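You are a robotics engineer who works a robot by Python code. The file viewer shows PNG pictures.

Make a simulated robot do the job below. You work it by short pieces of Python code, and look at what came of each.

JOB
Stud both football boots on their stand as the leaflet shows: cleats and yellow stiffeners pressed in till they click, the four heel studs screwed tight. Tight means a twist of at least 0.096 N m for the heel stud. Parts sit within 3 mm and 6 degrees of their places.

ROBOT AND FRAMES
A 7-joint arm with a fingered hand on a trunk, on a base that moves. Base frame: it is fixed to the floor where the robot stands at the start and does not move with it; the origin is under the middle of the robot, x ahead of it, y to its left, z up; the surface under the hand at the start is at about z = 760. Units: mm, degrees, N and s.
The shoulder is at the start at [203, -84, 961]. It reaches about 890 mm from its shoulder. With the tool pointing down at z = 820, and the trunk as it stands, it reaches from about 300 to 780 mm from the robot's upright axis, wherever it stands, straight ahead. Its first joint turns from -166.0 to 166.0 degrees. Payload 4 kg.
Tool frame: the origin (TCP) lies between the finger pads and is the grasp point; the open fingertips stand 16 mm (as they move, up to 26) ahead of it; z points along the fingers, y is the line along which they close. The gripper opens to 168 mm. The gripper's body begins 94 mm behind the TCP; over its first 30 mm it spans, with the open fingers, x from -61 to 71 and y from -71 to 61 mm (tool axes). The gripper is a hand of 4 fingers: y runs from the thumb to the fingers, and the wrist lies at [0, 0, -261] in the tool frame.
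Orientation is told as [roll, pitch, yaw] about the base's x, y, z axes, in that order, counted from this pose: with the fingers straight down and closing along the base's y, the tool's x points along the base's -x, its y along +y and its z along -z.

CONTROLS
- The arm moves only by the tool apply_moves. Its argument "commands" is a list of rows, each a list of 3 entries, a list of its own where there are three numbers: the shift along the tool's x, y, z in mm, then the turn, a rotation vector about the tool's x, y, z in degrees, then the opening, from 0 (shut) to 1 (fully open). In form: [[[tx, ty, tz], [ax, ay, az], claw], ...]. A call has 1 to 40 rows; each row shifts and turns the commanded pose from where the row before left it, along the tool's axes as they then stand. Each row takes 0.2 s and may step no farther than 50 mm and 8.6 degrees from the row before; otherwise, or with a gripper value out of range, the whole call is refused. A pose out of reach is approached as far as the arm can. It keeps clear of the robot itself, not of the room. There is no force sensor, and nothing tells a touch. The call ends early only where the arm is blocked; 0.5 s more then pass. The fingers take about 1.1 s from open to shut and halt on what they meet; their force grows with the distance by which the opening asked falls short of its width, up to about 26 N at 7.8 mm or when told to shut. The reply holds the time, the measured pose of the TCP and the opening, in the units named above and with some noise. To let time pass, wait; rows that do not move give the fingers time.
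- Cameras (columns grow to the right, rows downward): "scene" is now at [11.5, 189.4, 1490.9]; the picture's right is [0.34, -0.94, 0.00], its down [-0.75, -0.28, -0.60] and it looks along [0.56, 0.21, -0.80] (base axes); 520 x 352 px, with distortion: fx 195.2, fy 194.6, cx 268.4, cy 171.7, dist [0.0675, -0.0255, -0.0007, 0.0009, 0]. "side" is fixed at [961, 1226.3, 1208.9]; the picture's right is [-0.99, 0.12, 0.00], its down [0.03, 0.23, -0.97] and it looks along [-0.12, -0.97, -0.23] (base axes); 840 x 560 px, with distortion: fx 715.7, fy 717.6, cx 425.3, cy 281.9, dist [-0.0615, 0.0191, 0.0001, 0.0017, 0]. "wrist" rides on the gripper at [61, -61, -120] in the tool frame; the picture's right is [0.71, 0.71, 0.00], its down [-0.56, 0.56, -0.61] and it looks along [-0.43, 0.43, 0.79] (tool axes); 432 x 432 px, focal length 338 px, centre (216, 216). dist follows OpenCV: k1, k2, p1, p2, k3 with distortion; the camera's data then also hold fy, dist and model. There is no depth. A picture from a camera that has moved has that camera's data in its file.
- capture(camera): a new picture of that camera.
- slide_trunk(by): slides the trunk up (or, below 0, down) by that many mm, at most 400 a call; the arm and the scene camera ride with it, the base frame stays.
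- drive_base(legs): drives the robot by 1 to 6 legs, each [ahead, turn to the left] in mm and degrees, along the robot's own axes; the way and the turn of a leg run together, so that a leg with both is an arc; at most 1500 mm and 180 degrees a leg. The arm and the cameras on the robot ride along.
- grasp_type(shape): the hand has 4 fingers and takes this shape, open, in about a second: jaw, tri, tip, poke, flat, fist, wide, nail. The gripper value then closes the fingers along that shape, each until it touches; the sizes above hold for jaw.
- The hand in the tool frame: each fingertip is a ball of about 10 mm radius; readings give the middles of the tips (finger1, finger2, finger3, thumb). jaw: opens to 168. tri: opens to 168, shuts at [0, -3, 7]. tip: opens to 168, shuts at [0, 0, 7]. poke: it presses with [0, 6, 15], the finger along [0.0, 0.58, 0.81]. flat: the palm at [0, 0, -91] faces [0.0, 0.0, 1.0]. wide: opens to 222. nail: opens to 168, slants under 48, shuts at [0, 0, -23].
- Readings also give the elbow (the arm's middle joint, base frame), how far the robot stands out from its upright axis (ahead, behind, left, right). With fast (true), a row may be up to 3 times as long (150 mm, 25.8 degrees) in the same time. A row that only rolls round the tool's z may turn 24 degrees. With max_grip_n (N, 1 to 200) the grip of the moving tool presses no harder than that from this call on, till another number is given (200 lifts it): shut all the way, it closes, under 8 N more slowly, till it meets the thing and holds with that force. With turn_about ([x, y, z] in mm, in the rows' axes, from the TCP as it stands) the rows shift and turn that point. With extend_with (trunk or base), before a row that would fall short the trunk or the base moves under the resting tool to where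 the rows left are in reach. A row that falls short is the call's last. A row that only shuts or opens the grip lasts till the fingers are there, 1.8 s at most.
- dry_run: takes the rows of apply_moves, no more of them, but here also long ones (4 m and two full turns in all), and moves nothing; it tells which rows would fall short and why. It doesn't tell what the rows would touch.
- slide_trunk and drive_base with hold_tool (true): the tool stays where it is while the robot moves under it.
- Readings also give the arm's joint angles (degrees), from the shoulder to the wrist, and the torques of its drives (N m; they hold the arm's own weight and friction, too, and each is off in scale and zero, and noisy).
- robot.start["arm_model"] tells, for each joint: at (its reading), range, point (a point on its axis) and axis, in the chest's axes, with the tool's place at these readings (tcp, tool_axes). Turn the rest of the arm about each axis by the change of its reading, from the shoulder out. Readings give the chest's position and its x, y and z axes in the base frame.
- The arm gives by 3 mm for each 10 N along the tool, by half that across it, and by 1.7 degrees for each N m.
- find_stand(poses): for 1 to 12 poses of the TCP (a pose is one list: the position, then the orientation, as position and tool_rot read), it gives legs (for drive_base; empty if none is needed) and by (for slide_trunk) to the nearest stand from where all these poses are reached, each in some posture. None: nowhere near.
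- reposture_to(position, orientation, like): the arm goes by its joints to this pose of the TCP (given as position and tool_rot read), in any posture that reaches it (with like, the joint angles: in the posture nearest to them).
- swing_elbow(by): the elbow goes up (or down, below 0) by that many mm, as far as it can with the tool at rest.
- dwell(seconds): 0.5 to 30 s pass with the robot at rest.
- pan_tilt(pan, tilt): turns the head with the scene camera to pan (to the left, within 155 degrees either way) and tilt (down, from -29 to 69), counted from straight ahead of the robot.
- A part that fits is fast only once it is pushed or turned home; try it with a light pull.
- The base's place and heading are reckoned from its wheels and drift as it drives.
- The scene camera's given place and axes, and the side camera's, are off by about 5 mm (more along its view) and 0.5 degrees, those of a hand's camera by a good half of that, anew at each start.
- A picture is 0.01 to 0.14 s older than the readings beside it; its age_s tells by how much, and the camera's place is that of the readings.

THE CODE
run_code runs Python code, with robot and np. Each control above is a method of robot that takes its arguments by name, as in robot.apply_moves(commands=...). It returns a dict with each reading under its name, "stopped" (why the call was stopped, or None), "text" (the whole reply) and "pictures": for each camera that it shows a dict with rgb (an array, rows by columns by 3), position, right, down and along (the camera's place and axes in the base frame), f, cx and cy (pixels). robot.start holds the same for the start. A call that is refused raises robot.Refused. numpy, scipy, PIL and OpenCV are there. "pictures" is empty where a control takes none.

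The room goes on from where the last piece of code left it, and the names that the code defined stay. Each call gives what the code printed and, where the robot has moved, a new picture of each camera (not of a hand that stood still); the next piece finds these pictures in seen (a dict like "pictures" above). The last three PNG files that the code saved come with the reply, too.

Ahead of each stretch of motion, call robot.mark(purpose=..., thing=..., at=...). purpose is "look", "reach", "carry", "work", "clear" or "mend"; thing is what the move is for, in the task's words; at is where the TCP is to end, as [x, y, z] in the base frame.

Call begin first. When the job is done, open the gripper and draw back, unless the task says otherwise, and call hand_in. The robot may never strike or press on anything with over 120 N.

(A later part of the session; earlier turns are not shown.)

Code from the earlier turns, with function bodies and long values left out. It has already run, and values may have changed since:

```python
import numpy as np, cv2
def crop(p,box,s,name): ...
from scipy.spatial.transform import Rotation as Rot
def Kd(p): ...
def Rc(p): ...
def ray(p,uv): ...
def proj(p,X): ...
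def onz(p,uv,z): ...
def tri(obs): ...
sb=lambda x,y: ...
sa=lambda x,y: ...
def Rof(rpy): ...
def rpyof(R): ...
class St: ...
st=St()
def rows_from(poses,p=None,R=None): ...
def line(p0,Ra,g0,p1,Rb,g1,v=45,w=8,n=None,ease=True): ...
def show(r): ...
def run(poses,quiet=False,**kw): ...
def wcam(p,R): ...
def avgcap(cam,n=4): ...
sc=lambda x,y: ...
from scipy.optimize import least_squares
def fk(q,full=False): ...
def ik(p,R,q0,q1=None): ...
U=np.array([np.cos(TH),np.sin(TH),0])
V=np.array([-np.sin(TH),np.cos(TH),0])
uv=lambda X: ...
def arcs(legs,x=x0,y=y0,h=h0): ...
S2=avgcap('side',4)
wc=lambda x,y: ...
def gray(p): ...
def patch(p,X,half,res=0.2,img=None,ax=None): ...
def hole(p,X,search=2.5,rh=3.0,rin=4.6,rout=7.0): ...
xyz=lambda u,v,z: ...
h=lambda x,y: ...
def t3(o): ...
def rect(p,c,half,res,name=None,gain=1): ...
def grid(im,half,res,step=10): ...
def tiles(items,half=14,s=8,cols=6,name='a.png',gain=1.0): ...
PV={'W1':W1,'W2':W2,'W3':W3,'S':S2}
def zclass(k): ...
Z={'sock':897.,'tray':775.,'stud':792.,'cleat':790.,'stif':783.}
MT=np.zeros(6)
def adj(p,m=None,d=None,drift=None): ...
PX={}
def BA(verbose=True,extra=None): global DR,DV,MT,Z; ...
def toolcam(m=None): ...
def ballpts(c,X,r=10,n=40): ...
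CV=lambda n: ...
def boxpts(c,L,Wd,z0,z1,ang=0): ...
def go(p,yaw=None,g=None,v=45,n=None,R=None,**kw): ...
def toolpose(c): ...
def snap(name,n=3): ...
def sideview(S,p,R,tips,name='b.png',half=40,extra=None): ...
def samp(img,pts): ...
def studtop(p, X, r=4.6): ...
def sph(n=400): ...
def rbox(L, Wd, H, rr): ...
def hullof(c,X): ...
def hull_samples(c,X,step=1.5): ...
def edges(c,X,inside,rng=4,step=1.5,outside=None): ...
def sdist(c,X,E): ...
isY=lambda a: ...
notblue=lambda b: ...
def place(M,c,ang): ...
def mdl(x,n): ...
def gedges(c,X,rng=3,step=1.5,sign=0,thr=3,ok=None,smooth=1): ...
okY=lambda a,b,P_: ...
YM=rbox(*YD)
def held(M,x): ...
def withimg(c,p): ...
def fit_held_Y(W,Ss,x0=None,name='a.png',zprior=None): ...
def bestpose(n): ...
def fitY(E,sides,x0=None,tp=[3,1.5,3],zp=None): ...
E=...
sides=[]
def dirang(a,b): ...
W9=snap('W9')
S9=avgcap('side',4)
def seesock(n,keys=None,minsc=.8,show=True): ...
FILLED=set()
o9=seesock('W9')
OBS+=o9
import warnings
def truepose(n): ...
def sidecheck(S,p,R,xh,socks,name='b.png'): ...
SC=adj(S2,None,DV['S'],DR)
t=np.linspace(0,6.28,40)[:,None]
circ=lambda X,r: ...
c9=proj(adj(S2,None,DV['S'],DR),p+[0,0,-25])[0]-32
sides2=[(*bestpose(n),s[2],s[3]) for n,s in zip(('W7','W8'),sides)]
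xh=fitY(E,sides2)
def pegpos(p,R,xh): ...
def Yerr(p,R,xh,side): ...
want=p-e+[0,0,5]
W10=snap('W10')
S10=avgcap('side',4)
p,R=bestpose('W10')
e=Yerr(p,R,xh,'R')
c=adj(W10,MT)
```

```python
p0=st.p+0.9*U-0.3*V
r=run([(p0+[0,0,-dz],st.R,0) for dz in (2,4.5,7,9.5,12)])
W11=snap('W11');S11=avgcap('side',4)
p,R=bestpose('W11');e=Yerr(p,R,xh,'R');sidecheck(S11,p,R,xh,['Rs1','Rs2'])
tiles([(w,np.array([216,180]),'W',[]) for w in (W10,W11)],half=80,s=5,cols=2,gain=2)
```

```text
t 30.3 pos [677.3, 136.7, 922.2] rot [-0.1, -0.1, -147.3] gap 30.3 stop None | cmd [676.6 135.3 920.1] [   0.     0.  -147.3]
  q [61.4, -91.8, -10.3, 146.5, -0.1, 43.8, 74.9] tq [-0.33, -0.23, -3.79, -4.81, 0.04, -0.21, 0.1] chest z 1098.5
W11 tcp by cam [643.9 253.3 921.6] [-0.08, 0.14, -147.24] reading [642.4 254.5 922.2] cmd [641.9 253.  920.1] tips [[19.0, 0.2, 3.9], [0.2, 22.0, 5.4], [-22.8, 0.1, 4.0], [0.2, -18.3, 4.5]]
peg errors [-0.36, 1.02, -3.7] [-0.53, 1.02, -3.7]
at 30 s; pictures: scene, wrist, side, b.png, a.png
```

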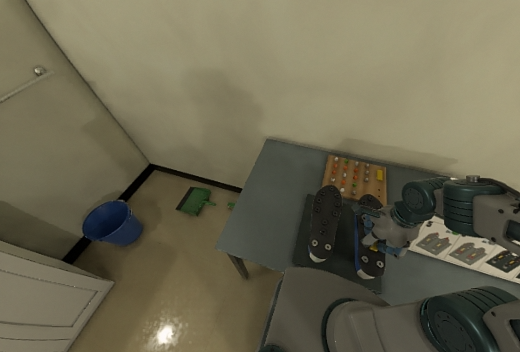

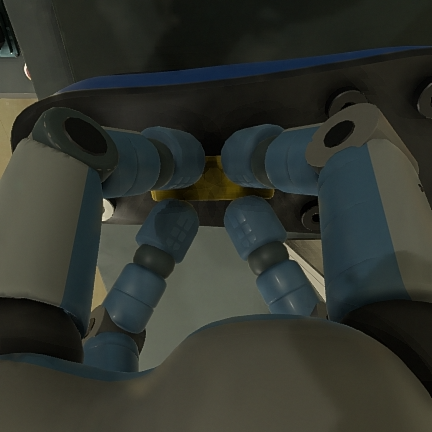

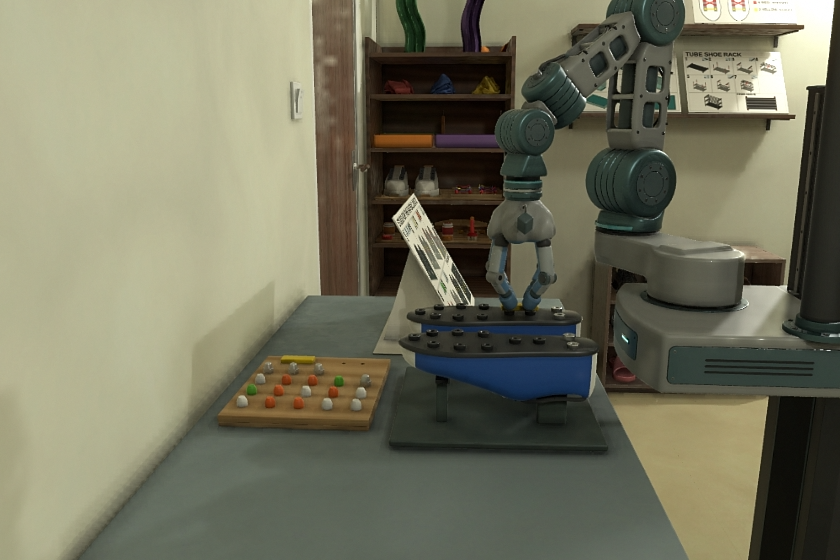

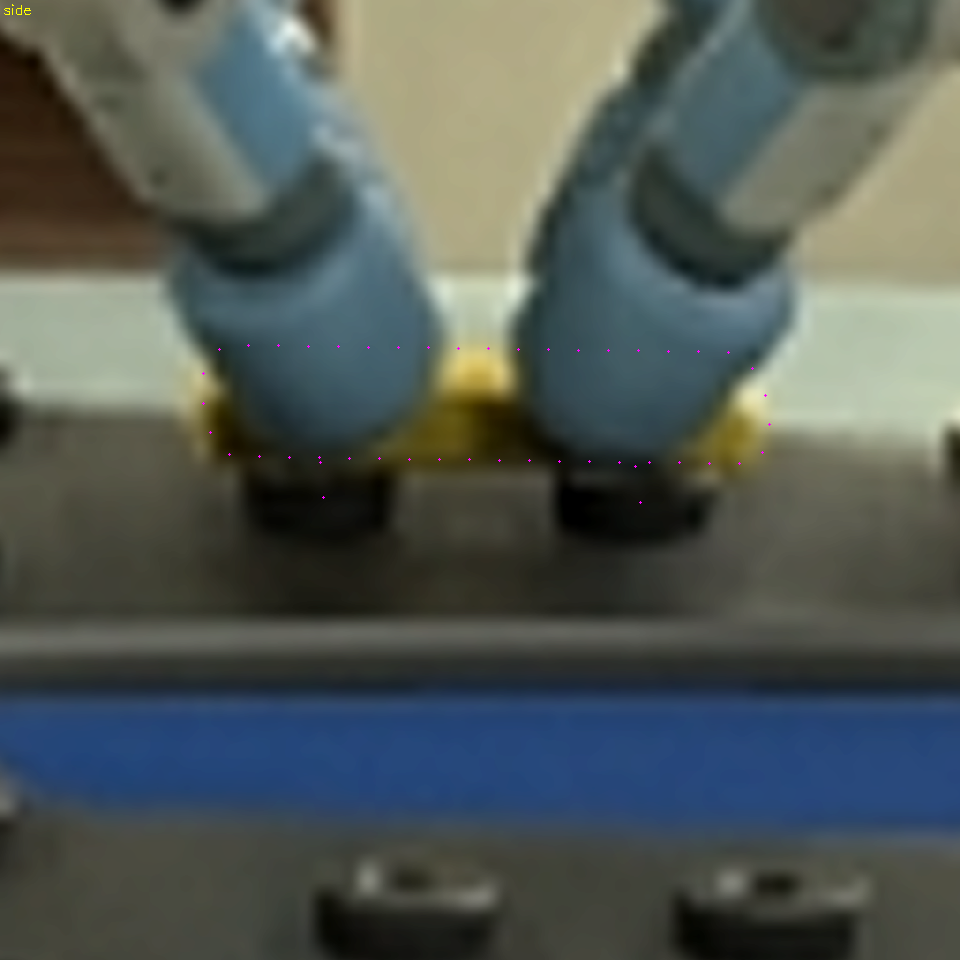

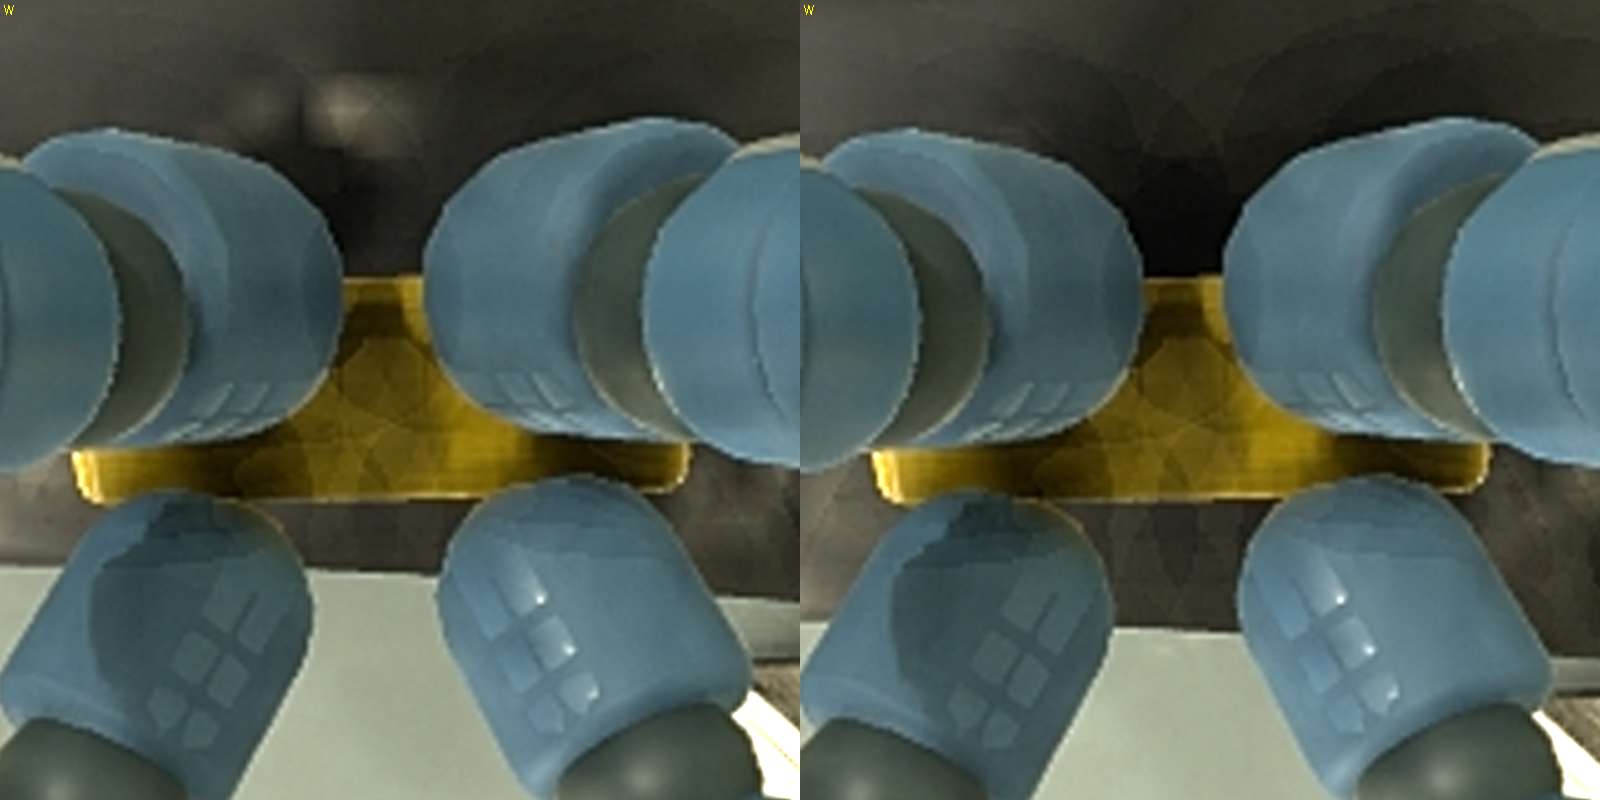

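```python
robot.mark(purpose='work',thing='yellow stiffener',at=(st.p+[0,0,-8]).tolist())
p0=st.p.copy()
r=run([(p0+[0,0,-dz],st.R,0) for dz in (2.5,5,7,8)])
W12=snap('W12');S12=avgcap('side',4)
p,R=bestpose('W12');e=Yerr(p,R,xh,'R');sidecheck(S12,p,R,xh,['Rs1','Rs2'])
tiles([(w,np.array([216,180]),'W',[]) for w in (W11,W12)],half=80,s=5,cols=2,gain=2)
```

```text
t 31.2 pos [677.2, 136.4, 920.0] rot [0.0, 0.1, -147.2] gap 30.6 stop None | cmd [676.6 135.3 912.1] [   0.     0.  -147.3]
  q [61.2, -91.7, -10.0, 146.7, 0.0, 43.2, 75.0] tq [-0.98, 0.39, 0.56, -0.97, -0.21, -0.87, 0.04] chest z 1099.2
W12 tcp by cam [643.3 254.2 919.1] [0.07, 0.15, -147.23] reading [642.3 254.2 920. ] cmd [641.9 253.  912.1] tips [[19.0, 0.2, 3.9], [0.2, 22.0, 5.4], [-22.8, 0.1, 4.0], [0.2, -18.3, 4.5]]
peg errors [-0.6, 1.26, -6.0] [-0.77, 1.25, -6.07]
at 31 s; pictures: scene, wrist, side, b.png, a.png
```

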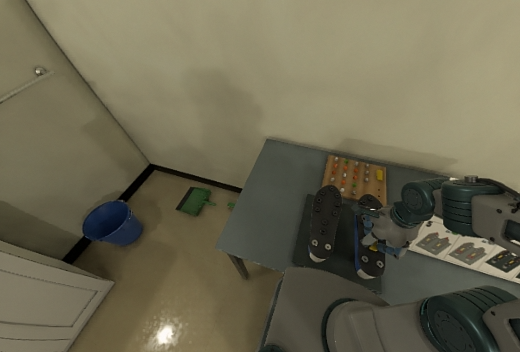

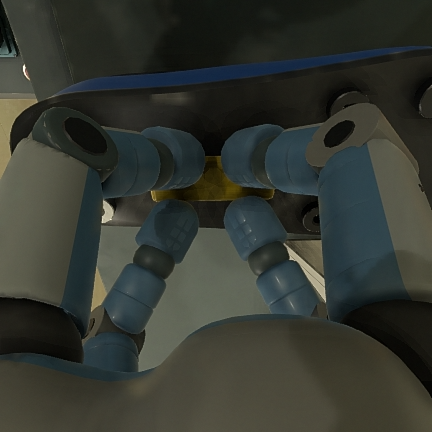

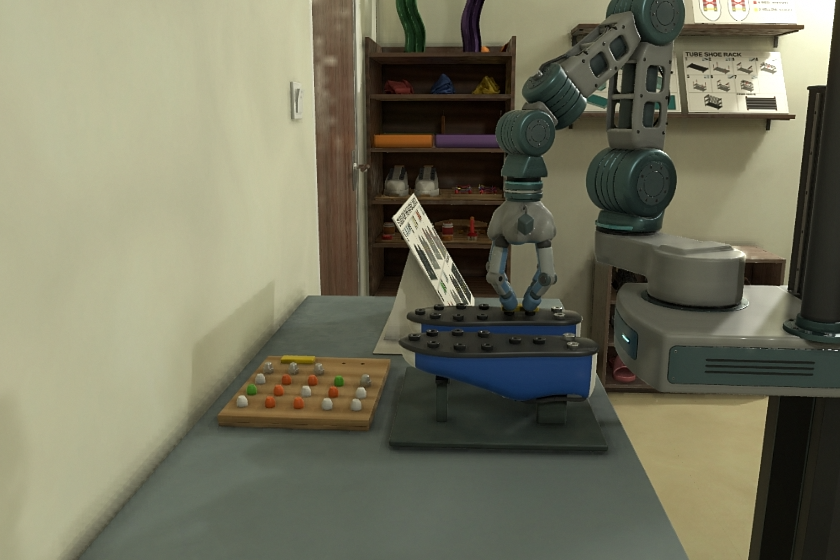

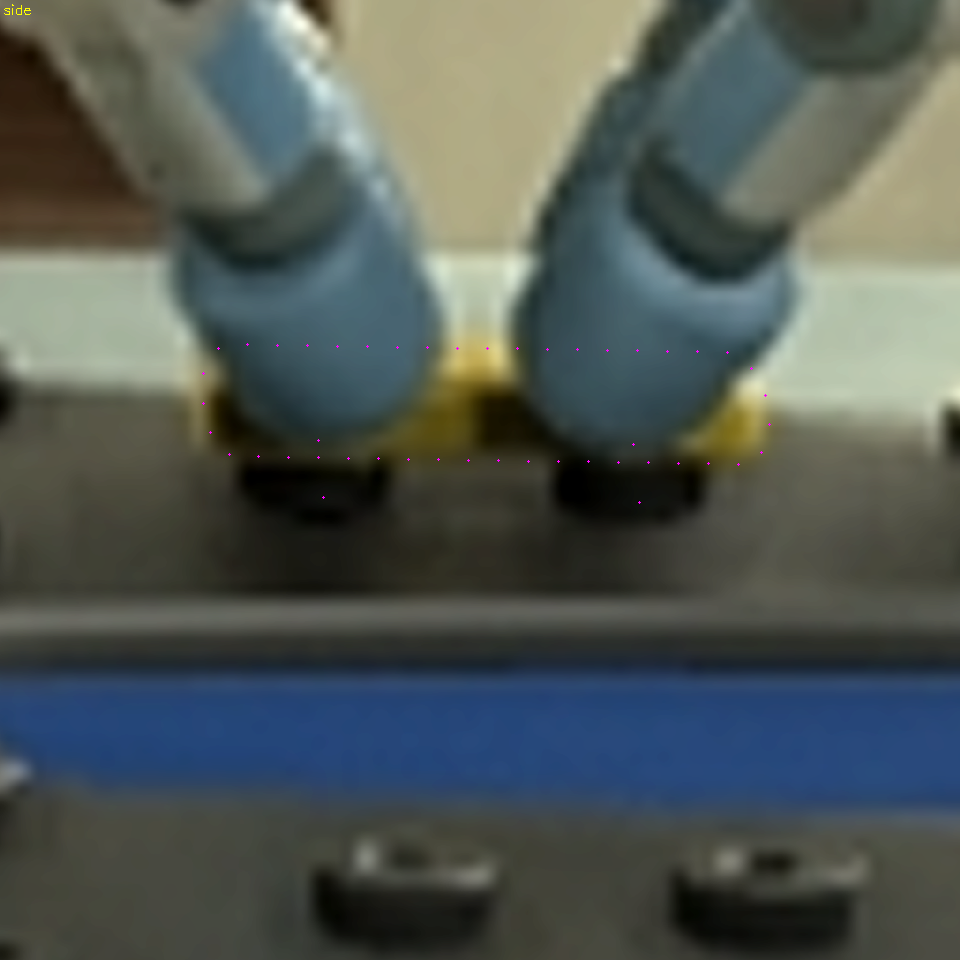

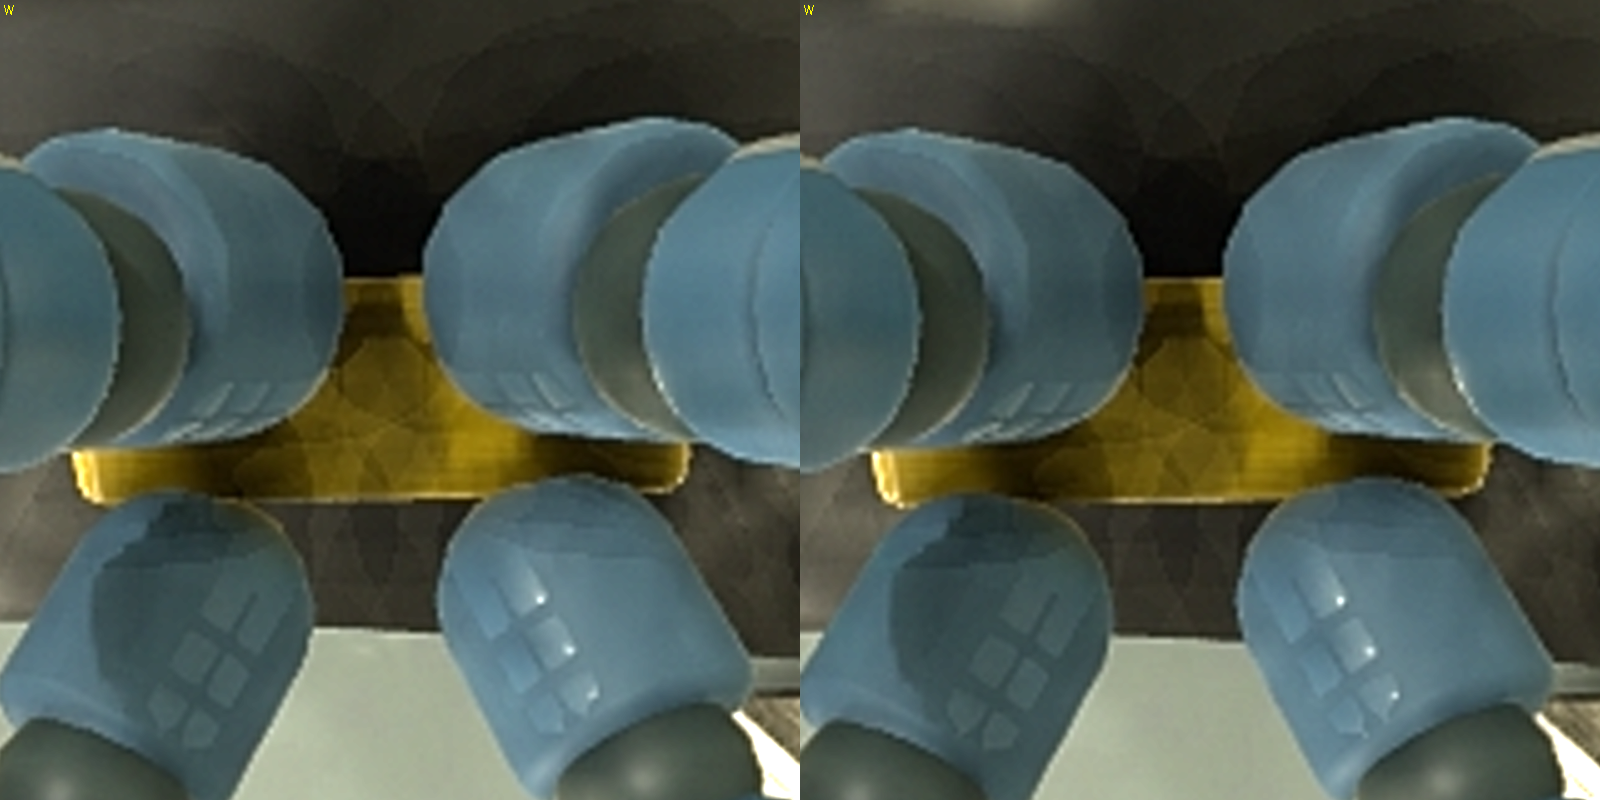

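```python
p0=st.p.copy()
r=run([(p0+[0,0,-dz],st.R,0) for dz in (2.5,4.5)])
W13=snap('W13');S13=avgcap('side',4)
def shift(a,b,box):
    x0,y0,x1,y1=box;A=gray(a);B=gray(b);M=np.eye(2,3,dtype=np.float32);M[0,2]=x0;M[1,2]=y0
    try:
        cc,M=cv2.findTransformECC(A[y0:y1,x0:x1].copy(),B,M,cv2.MOTION_TRANSLATION,(3,100,1e-5),None,3);return round(float(M[0,2]-x0),2),round(float(M[1,2]-y0),2),round(cc,3)
    except Exception as ex: return None
for a,b in ((W11,W12),(W12,W13)): print([shift(a,b,bx) for bx in ((60,55,330,100),(200,215,224,240),(405,75,431,125))])
for a,b in ((S11,S12),(S12,S13)): print('side hand',shift(a,b,(490,200,560,290)),'boot',shift(a,b,(415,300,495,330)))
p,R=bestpose('W13');sidecheck(S13,p,R,xh,['Rs1','Rs2'])
```

```text
t 32.0 pos [678.8, 135.8, 919.7] rot [0.0, 0.2, -147.2] gap 31.5 stop None | cmd [676.6 135.3 907.6] [   0.     0.  -147.3]
  q [61.3, -91.9, -9.8, 146.8, 0.0, 42.8, 75.0] tq [-0.38, 0.0, 1.79, 0.2, -0.41, -0.85, 0.05] chest z 1099.0
W13 tcp by cam [644.2 255.  918.6] [0.16, 0.28, -147.26] reading [644.  253.9 919.7] cmd [641.9 253.  907.6] tips [[19.0, 0.2, 3.9], [0.2, 22.0, 4.3], [-24.3, -0.3, 3.5], [0.8, -17.9, 5.1]]
[(0.08, 0.96, 0.931), (-0.59, 1.66, 0.998), (1.74, 1.1, 0.982)]
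[(-0.84, 1.26, 0.971), (-0.24, 1.66, 0.999), (0.78, 0.84, 0.986)]
side hand (0.36, 1.0, 0.991) boot (-0.02, 0.03, 0.999)
side hand (0.13, 0.82, 0.994) boot (0.02, 0.01, 0.999)
at 32 s; pictures: scene, wrist, side, b.png
```

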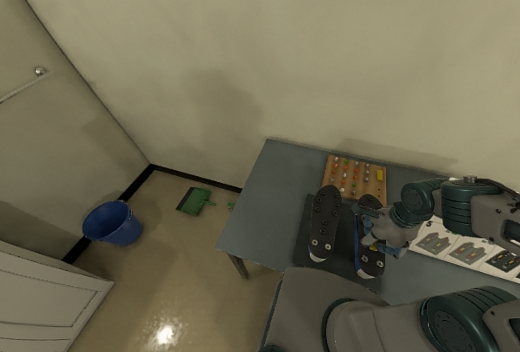

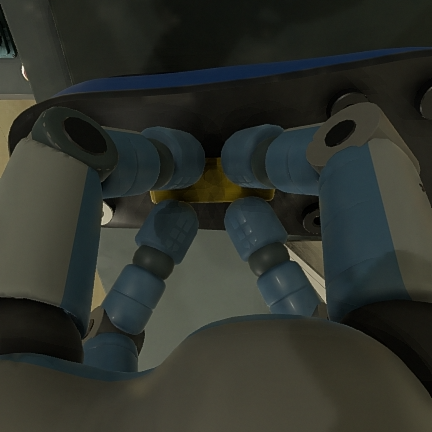

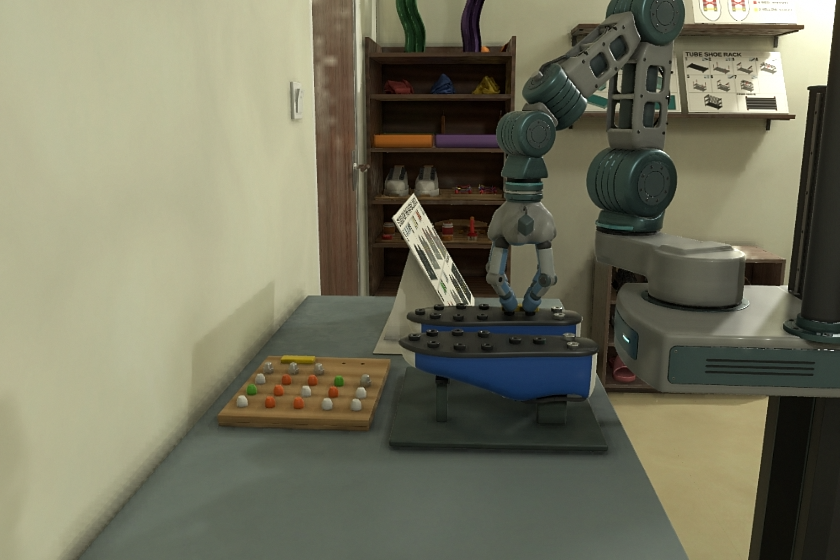

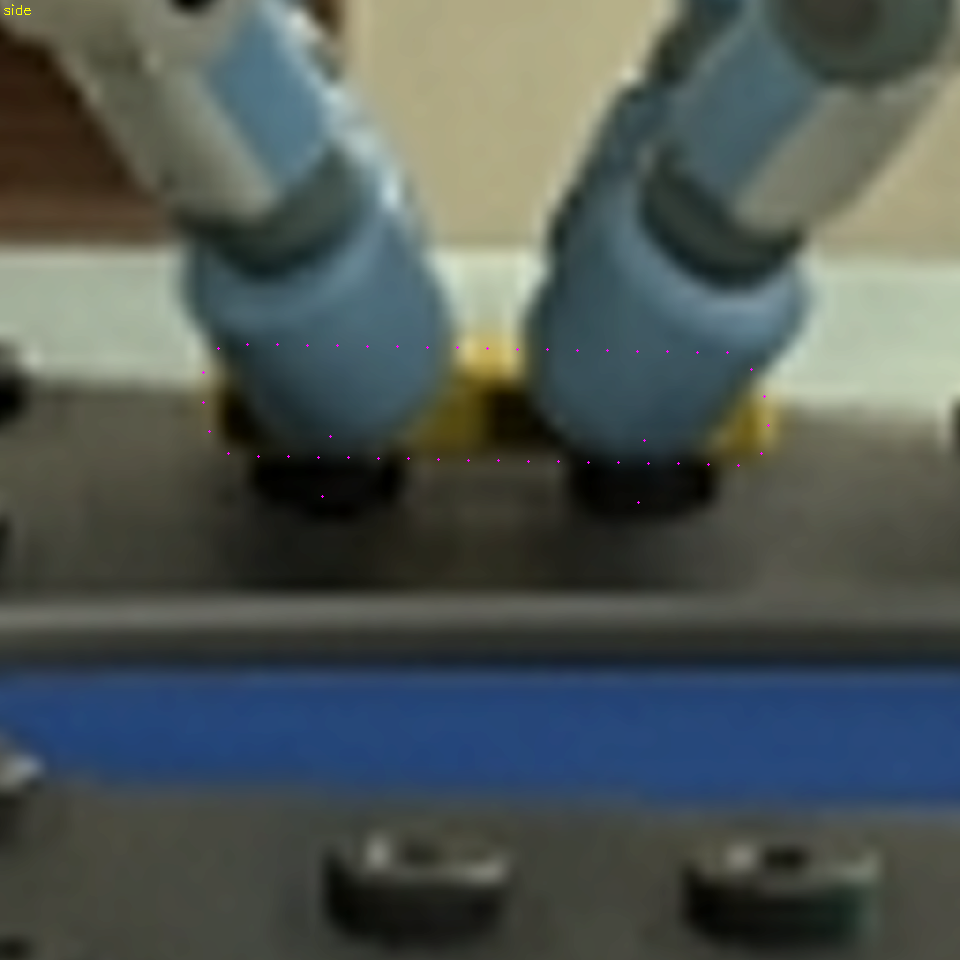

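```python
p0=st.p.copy()
robot.mark(purpose='work',thing='yellow stiffener',at=[p0[0],p0[1],924.5])
r=run([(np.r_[p0[:2],z],st.R,0) for z in (914,920,922.5,924.5)])
W14=snap('W14');S14=avgcap('side',4)
for a,b in ((S13,S14),): print('side hand',shift(a,b,(490,200,560,290)))
c=proj(SC,np.r_[(PX['Rs1']+PX['Rs2'])/2,902])[0]
tiles([(s,c,n,[]) for s,n in ((S11,'in'),(S12,'press'),(S13,'press2'),(S14,'pull'))],half=26,s=12,cols=2,gain=1.8,name='b.png')
tiles([(w,np.array([216,180]),'W',[]) for w in (W12,W14)],half=80,s=5,cols=2,gain=2)
```

```text
t 33.3 pos [678.2, 135.8, 925.4] rot [-0.3, -0.1, -147.2] gap 31.0 stop None | cmd [676.6 135.3 924.5] [   0.     0.  -147.3]
  q [73.5, -102.9, -3.4, 138.6, -0.2, 45.0, 73.9] tq [0.21, 0.47, -6.75, -5.99, -0.13, -0.05, 0.01] chest z 1099.6
W14 tcp by cam [642.7 253.9 925.4] [-0.17, 0.02, -147.23] reading [643.4 253.8 925.4] cmd [641.9 253.  924.5] tips [[19.0, 0.2, 3.9], [0.1, 21.5, 5.3], [-24.3, -0.3, 3.5], [0.1, -18.4, 5.1]]
side hand (-0.0, -4.07, 0.973)
at 34 s; pictures: scene, wrist, side, b.png, a.png
```

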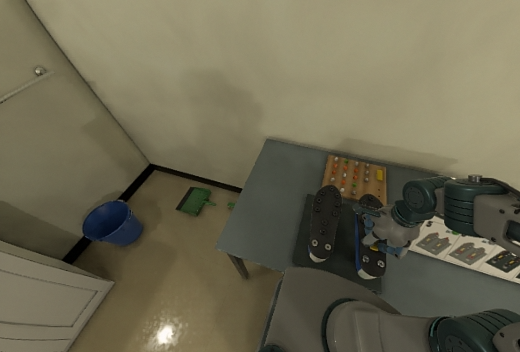

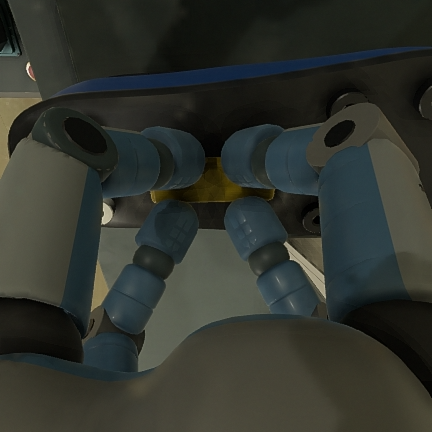

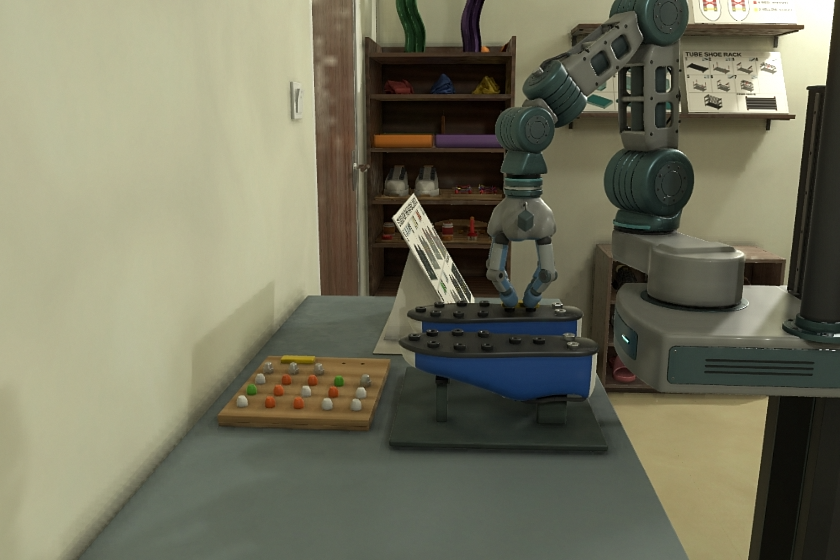

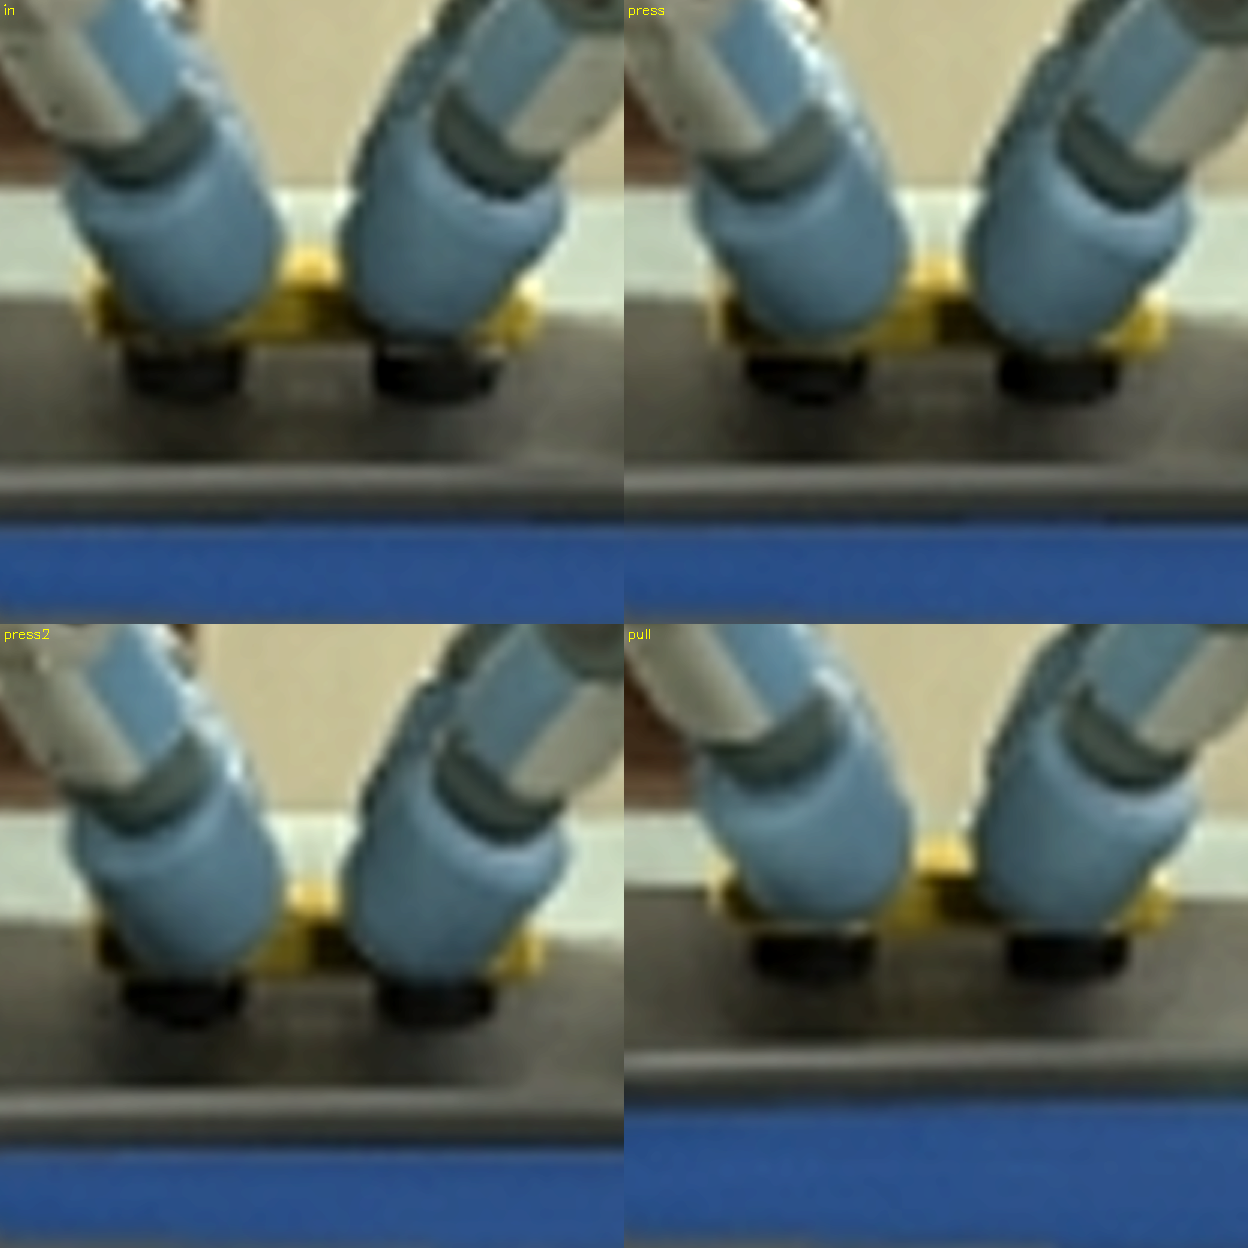

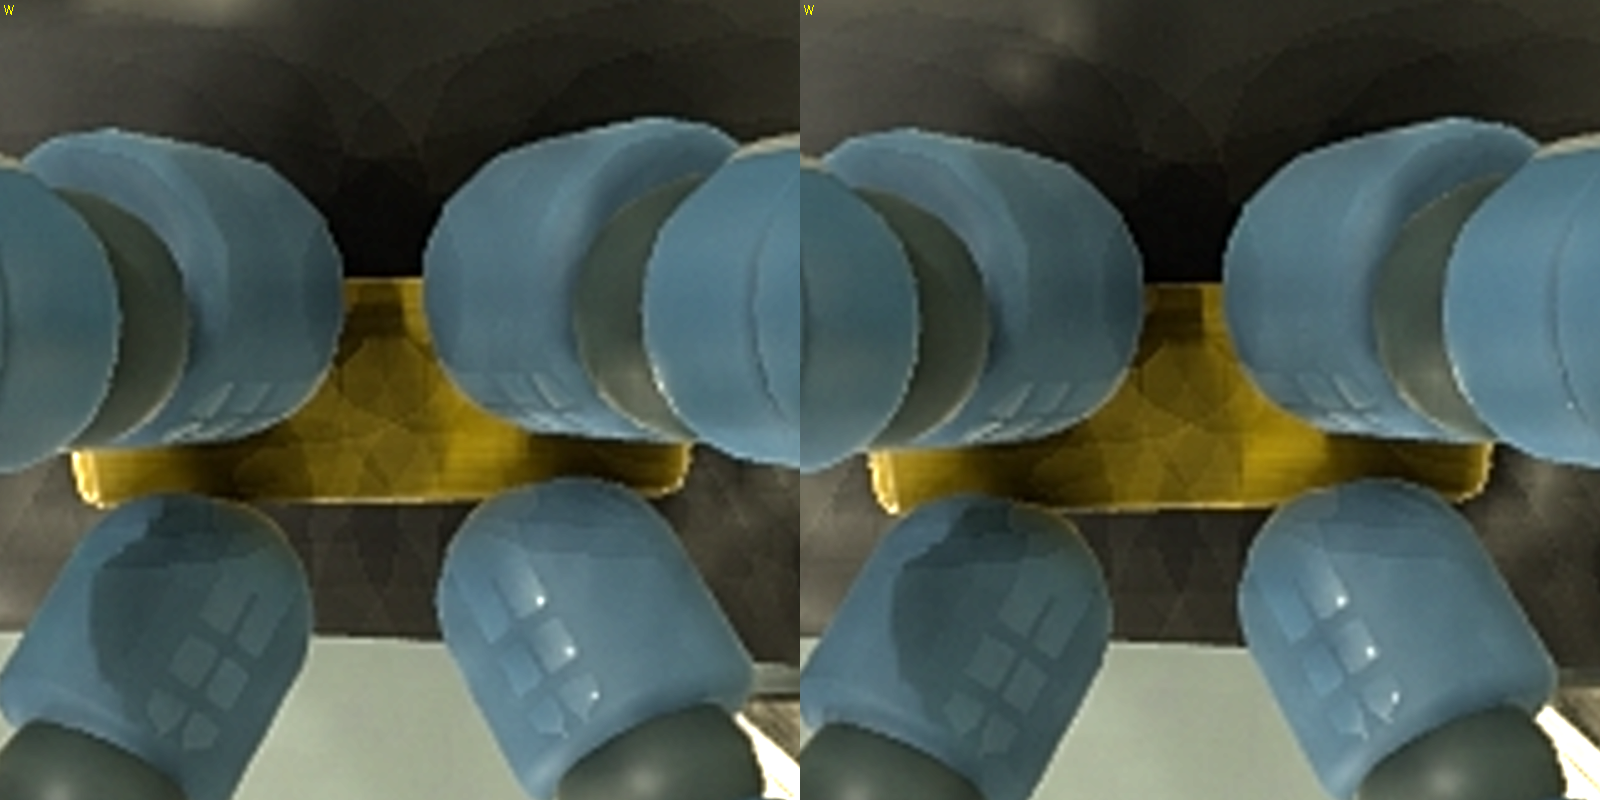

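```python
p0=st.p.copy()
robot.mark(purpose='work',thing='yellow stiffener',at=[p0[0],p0[1],917.5])
r=run([(np.r_[p0[:2],z],st.R,0) for z in (922,919.5,917.5)]); S15=avgcap('side',4)
robot.mark(purpose='clear',thing='yellow stiffener',at=xyz(660,235,965).tolist())
p0=st.p.copy()
r=run([(p0,st.R,.3),(p0+[0,0,10],st.R,.3)]+line(p0+[0,0,10],st.R,.3,xyz(665,235,965),st.R,.3,v=25))
W16=snap('W16');S16=avgcap('side',4);FILLED|={'Rs1','Rs2'}
print('boot vs before',[shift(S2,s,bx) for s in (S15,S16) for bx in ((405,300,495,332),(545,300,590,332))])
o=seesock('W16')
c=proj(SC,np.r_[(PX['Rs1']+PX['Rs2'])/2,902])[0]
tiles([(s,c,n,hull_samples(withimg(SC,s),place(YM,np.r_[(PX['Rs1']+PX['Rs2'])/2,Z['sock']+1.2],-.4),2)[0]) for s,n in ((S15,'down'),(S16,'free'))],half=26,s=14,cols=2,gain=1.8,name='b.png')
crop(np.clip(S16['rgb']*1.8,0,255).astype(np.uint8),(380,290,620,460),6,'a.png')
```

```text
t 34.4 pos [677.2, 136.5, 919.8] rot [0.0, 0.1, -147.2] gap 30.8 stop None | cmd [676.6 135.3 917.5] [   0.     0.  -147.3]
  q [73.4, -102.9, -2.7, 139.4, 0.0, 43.2, 73.9] tq [0.18, -0.03, -5.44, -4.8, 0.04, -0.25, 0.05] chest z 1098.6
t 36.3 pos [697.4, 112.3, 965.0] rot [-0.2, 0.0, -147.2] gap 50.8 stop None | cmd [696.1 113.5 965. ] [   0.     0.  -147.3]
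  q [73.8, -96.5, -6.2, 132.1, -0.3, 54.2, 67.4] tq [-0.25, -0.03, -5.78, -5.86, 0.04, -0.07, 0.05] chest z 1098.5
W16 tcp by cam [666.2 232.5 964.8] [-0.16, 0.15, -147.39] reading [666.5 234.  965. ] cmd [665. 235. 965.] tips [[34.2, -0.5, 7.4], [0.6, 35.6, 6.3], [-35.1, -0.4, 7.2], [0.4, -35.9, 6.8]]
boot vs before [(0.14, 0.13, 0.987), (0.35, 0.01, 0.981), (0.17, 0.13, 0.992), (0.35, 0.04, 0.977)]
   W16 Rhi 0.93 px [47.5 65. ] off uv [-0.51, 0.13]
   W16 Ri1 0.94 px [282.   39.2] off uv [-0.86, -0.61]
   W16 Ri2 0.9 px [359.6  27.6] off uv [-1.02, -0.74]
at 36 s; pictures: scene, wrist, side, b.png, a.png
```

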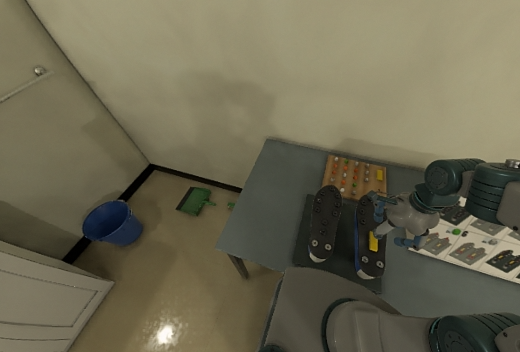

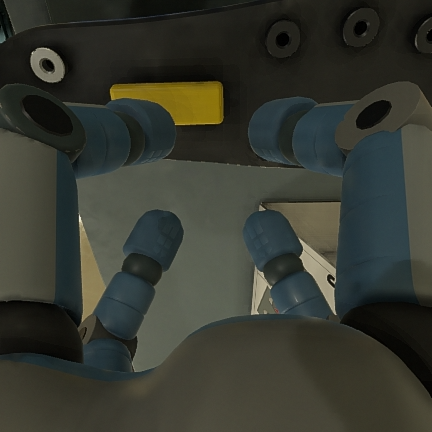

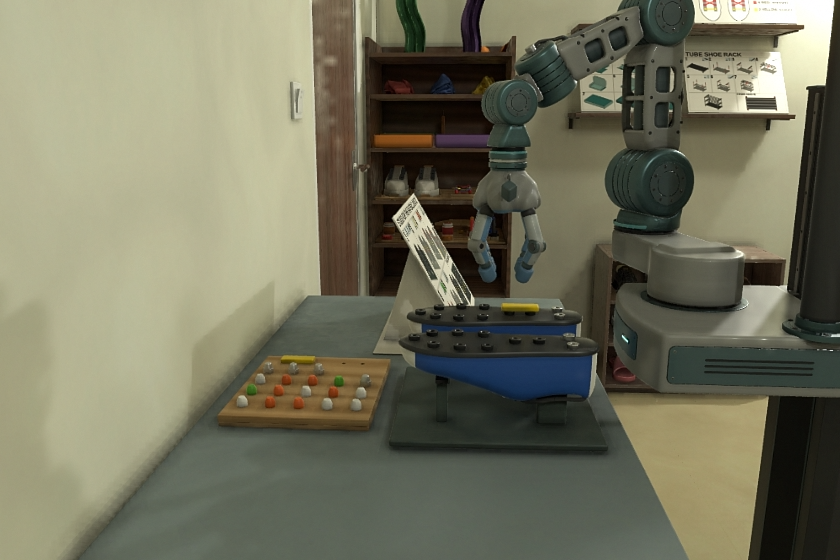

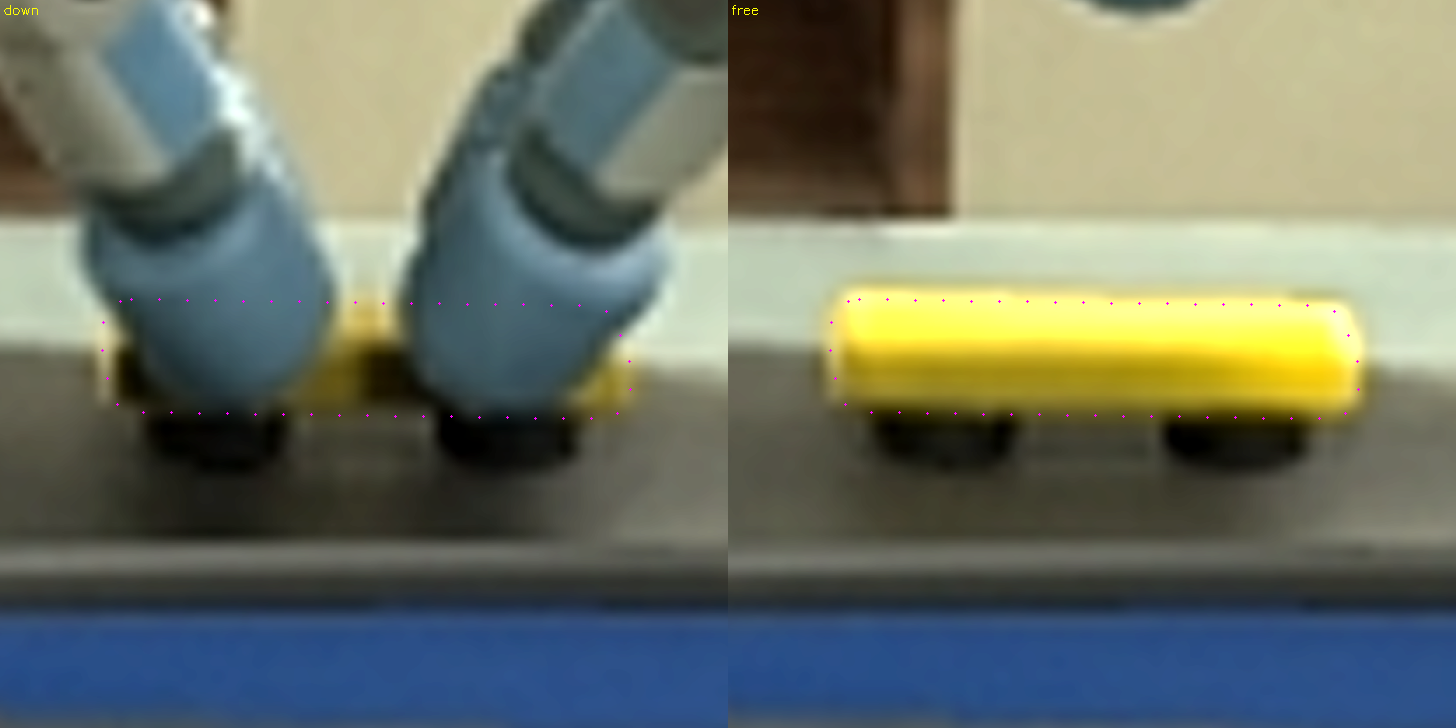

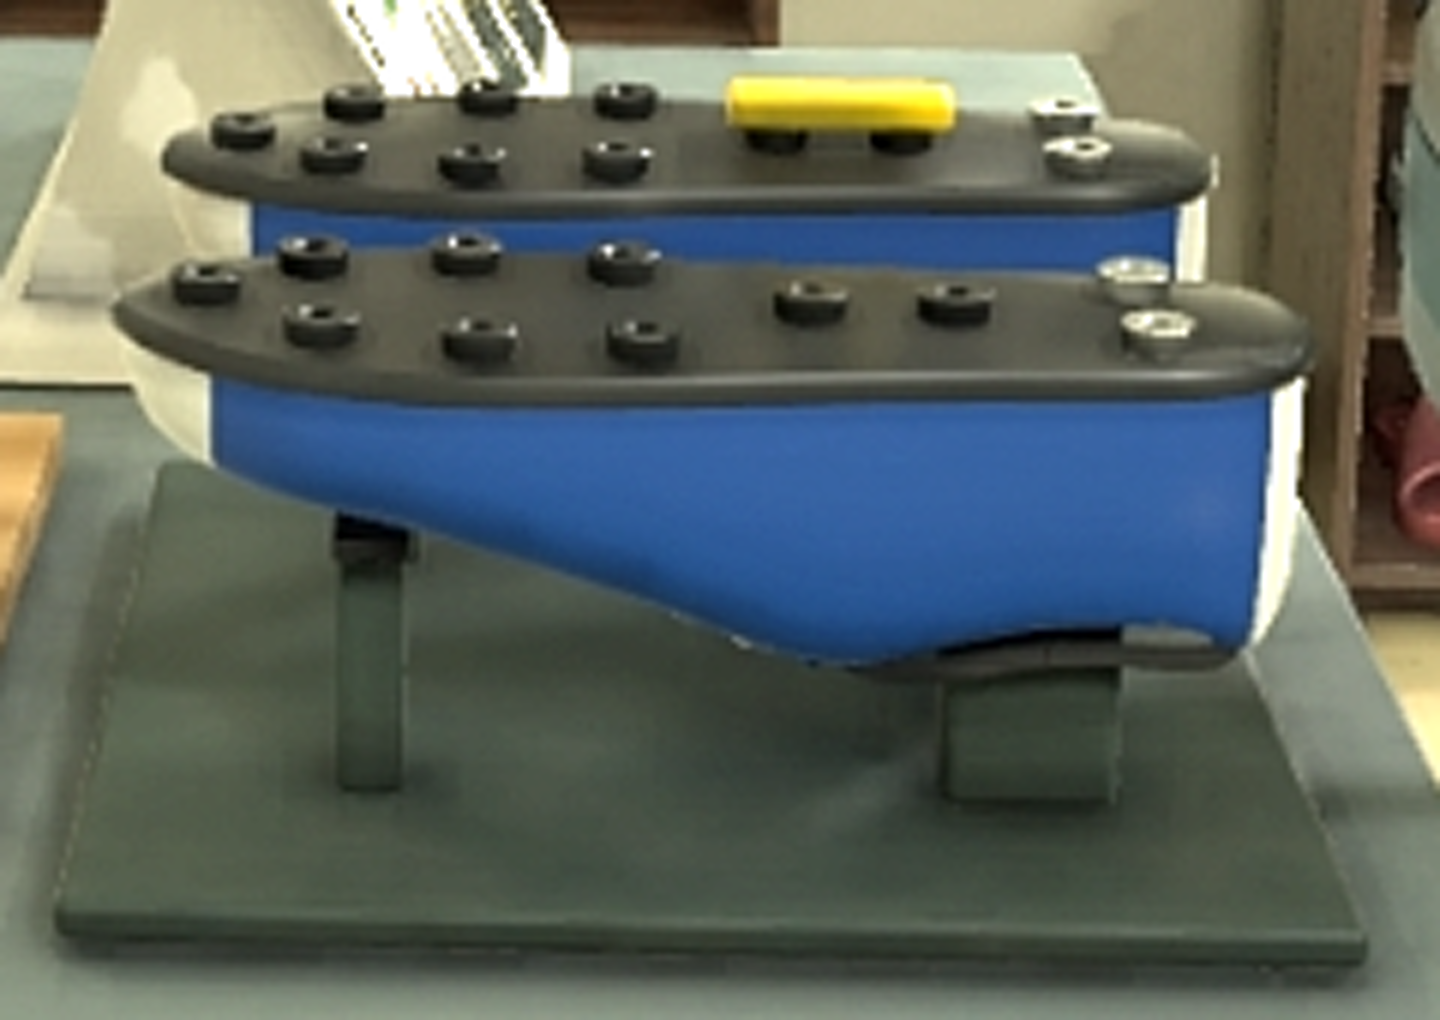

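```python
def path(wps,yaw=None,g=None,vmax=45,v0=12,v1=8,acc=14,rad=40,R=None,gat=0):
    """smooth rows through waypoints (corners rounded), eased speed; the opening changes in one step at row gat"""
    pts=[st.p.copy()]+[np.array(w,float) for w in wps];dense=[pts[0]]
    for i in range(1,len(pts)-1):
        a,b,c=pts[i-1],pts[i],pts[i+1];la,lc=np.linalg.norm(a-b),np.linalg.norm(c-b)
        ra=min(rad,la*(.5 if i>1 else .7));rc=min(rad,lc*(.5 if i<len(pts)-2 else .7));s_=b+(a-b)*ra/la;e_=b+(c-b)*rc/lc
        dense+=[(1-t)**2*s_+2*t*(1-t)*b+t*t*e_ for t in np.linspace(0,1,12)]
    dense=np.array(dense+[pts[-1]]);d=np.r_[0,np.cumsum(np.linalg.norm(np.diff(dense,axis=0),axis=1))];L=d[-1]
    Rb=(st.R if yaw is None else Rof([0,0,yaw])) if R is None else R
    rv=Rot.from_matrix(st.R.T@Rb).as_rotvec();ang=np.degrees(np.linalg.norm(rv))
    n=1
    while True:
        i=np.arange(n);v=np.minimum(np.minimum(v0+acc*i,v1+acc*(n-1-i)),vmax).astype(float)
        if v.sum()>=L and ang*v.max()/v.sum()<=8.4: break
        n+=1
    s=np.cumsum(v)/v.sum();g=st.g if g is None else g
    return [(np.array([np.interp(t*L,d,dense[:,k]) for k in range(3)]),st.R@Rot.from_rotvec(rv*t).as_matrix(),g if j>=gat else st.g) for j,t in enumerate(s)]
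robot.mark(purpose='reach',thing='yellow stiffener',at=xyz(1028.3,178.1,795).tolist())
ps=path([xyz(880,195,950),xyz(1027,178,860),xyz(1027,177.5,814)],yaw=-146.0)
print(len(ps),robot.dry_run(commands=rows_from(ps))['text'][:60])
r=run(ps)
W17=snap('W17')
def fit_tray_Y(W,c0):
    c=adj(W,MT);x=np.array([c0[0],c0[1],-.9]);m=lambda x:place(YM,xyz(x[0],x[1],Z['tray']),x[2])
    for it in range(2):
        E=gedges(c,m(x),rng=4,sign=-1,ok=okY)
        x=least_squares(lambda x:sdist(c,m(x),E),x,loss='soft_l1',f_scale=.4,jac='3-point').x
    tiles([(c,np.array([216,170]),'fit',np.vstack([E,hull_samples(c,m(x),6)[0]]))],half=110,s=4,cols=1,gain=1.5)
    return x
y=fit_tray_Y(W17,(1028.3,178.1));print(y,'stiffener - tcp',y[:2]-uv(toolpose(W17)[0])[:2])
```

```text
13 every row is in reach
fingertips at the last pose, as now be
t 39.3 pos [1042.3, -4.5, 812.4] rot [-0.2, 0.0, -146.1] gap 50.8 stop None | cmd [1042.2   -7.2  814. ] [   0.    0. -146.]
  q [38.9, -39.8, 64.5, 54.2, -0.3, 61.3, 44.5] tq [0.73, -0.05, -18.25, -6.22, 0.05, -0.05, 0.04] chest z 1099.8
W17 tcp by cam [1027.1  179.7  811.9] [-0.17, -0.01, -146.19] reading [1026.6  180.1  812.4] cmd [1027.   177.5  814. ] tips [[34.2, -0.5, 7.4], [0.6, 35.6, 6.3], [-35.1, -0.4, 7.2], [0.4, -35.9, 6.8]]
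[1028.3  179.    -1.1] stiffener - tcp [ 1.2 -0.6]
at 39 s; pictures: scene, wrist, side, a.png
```

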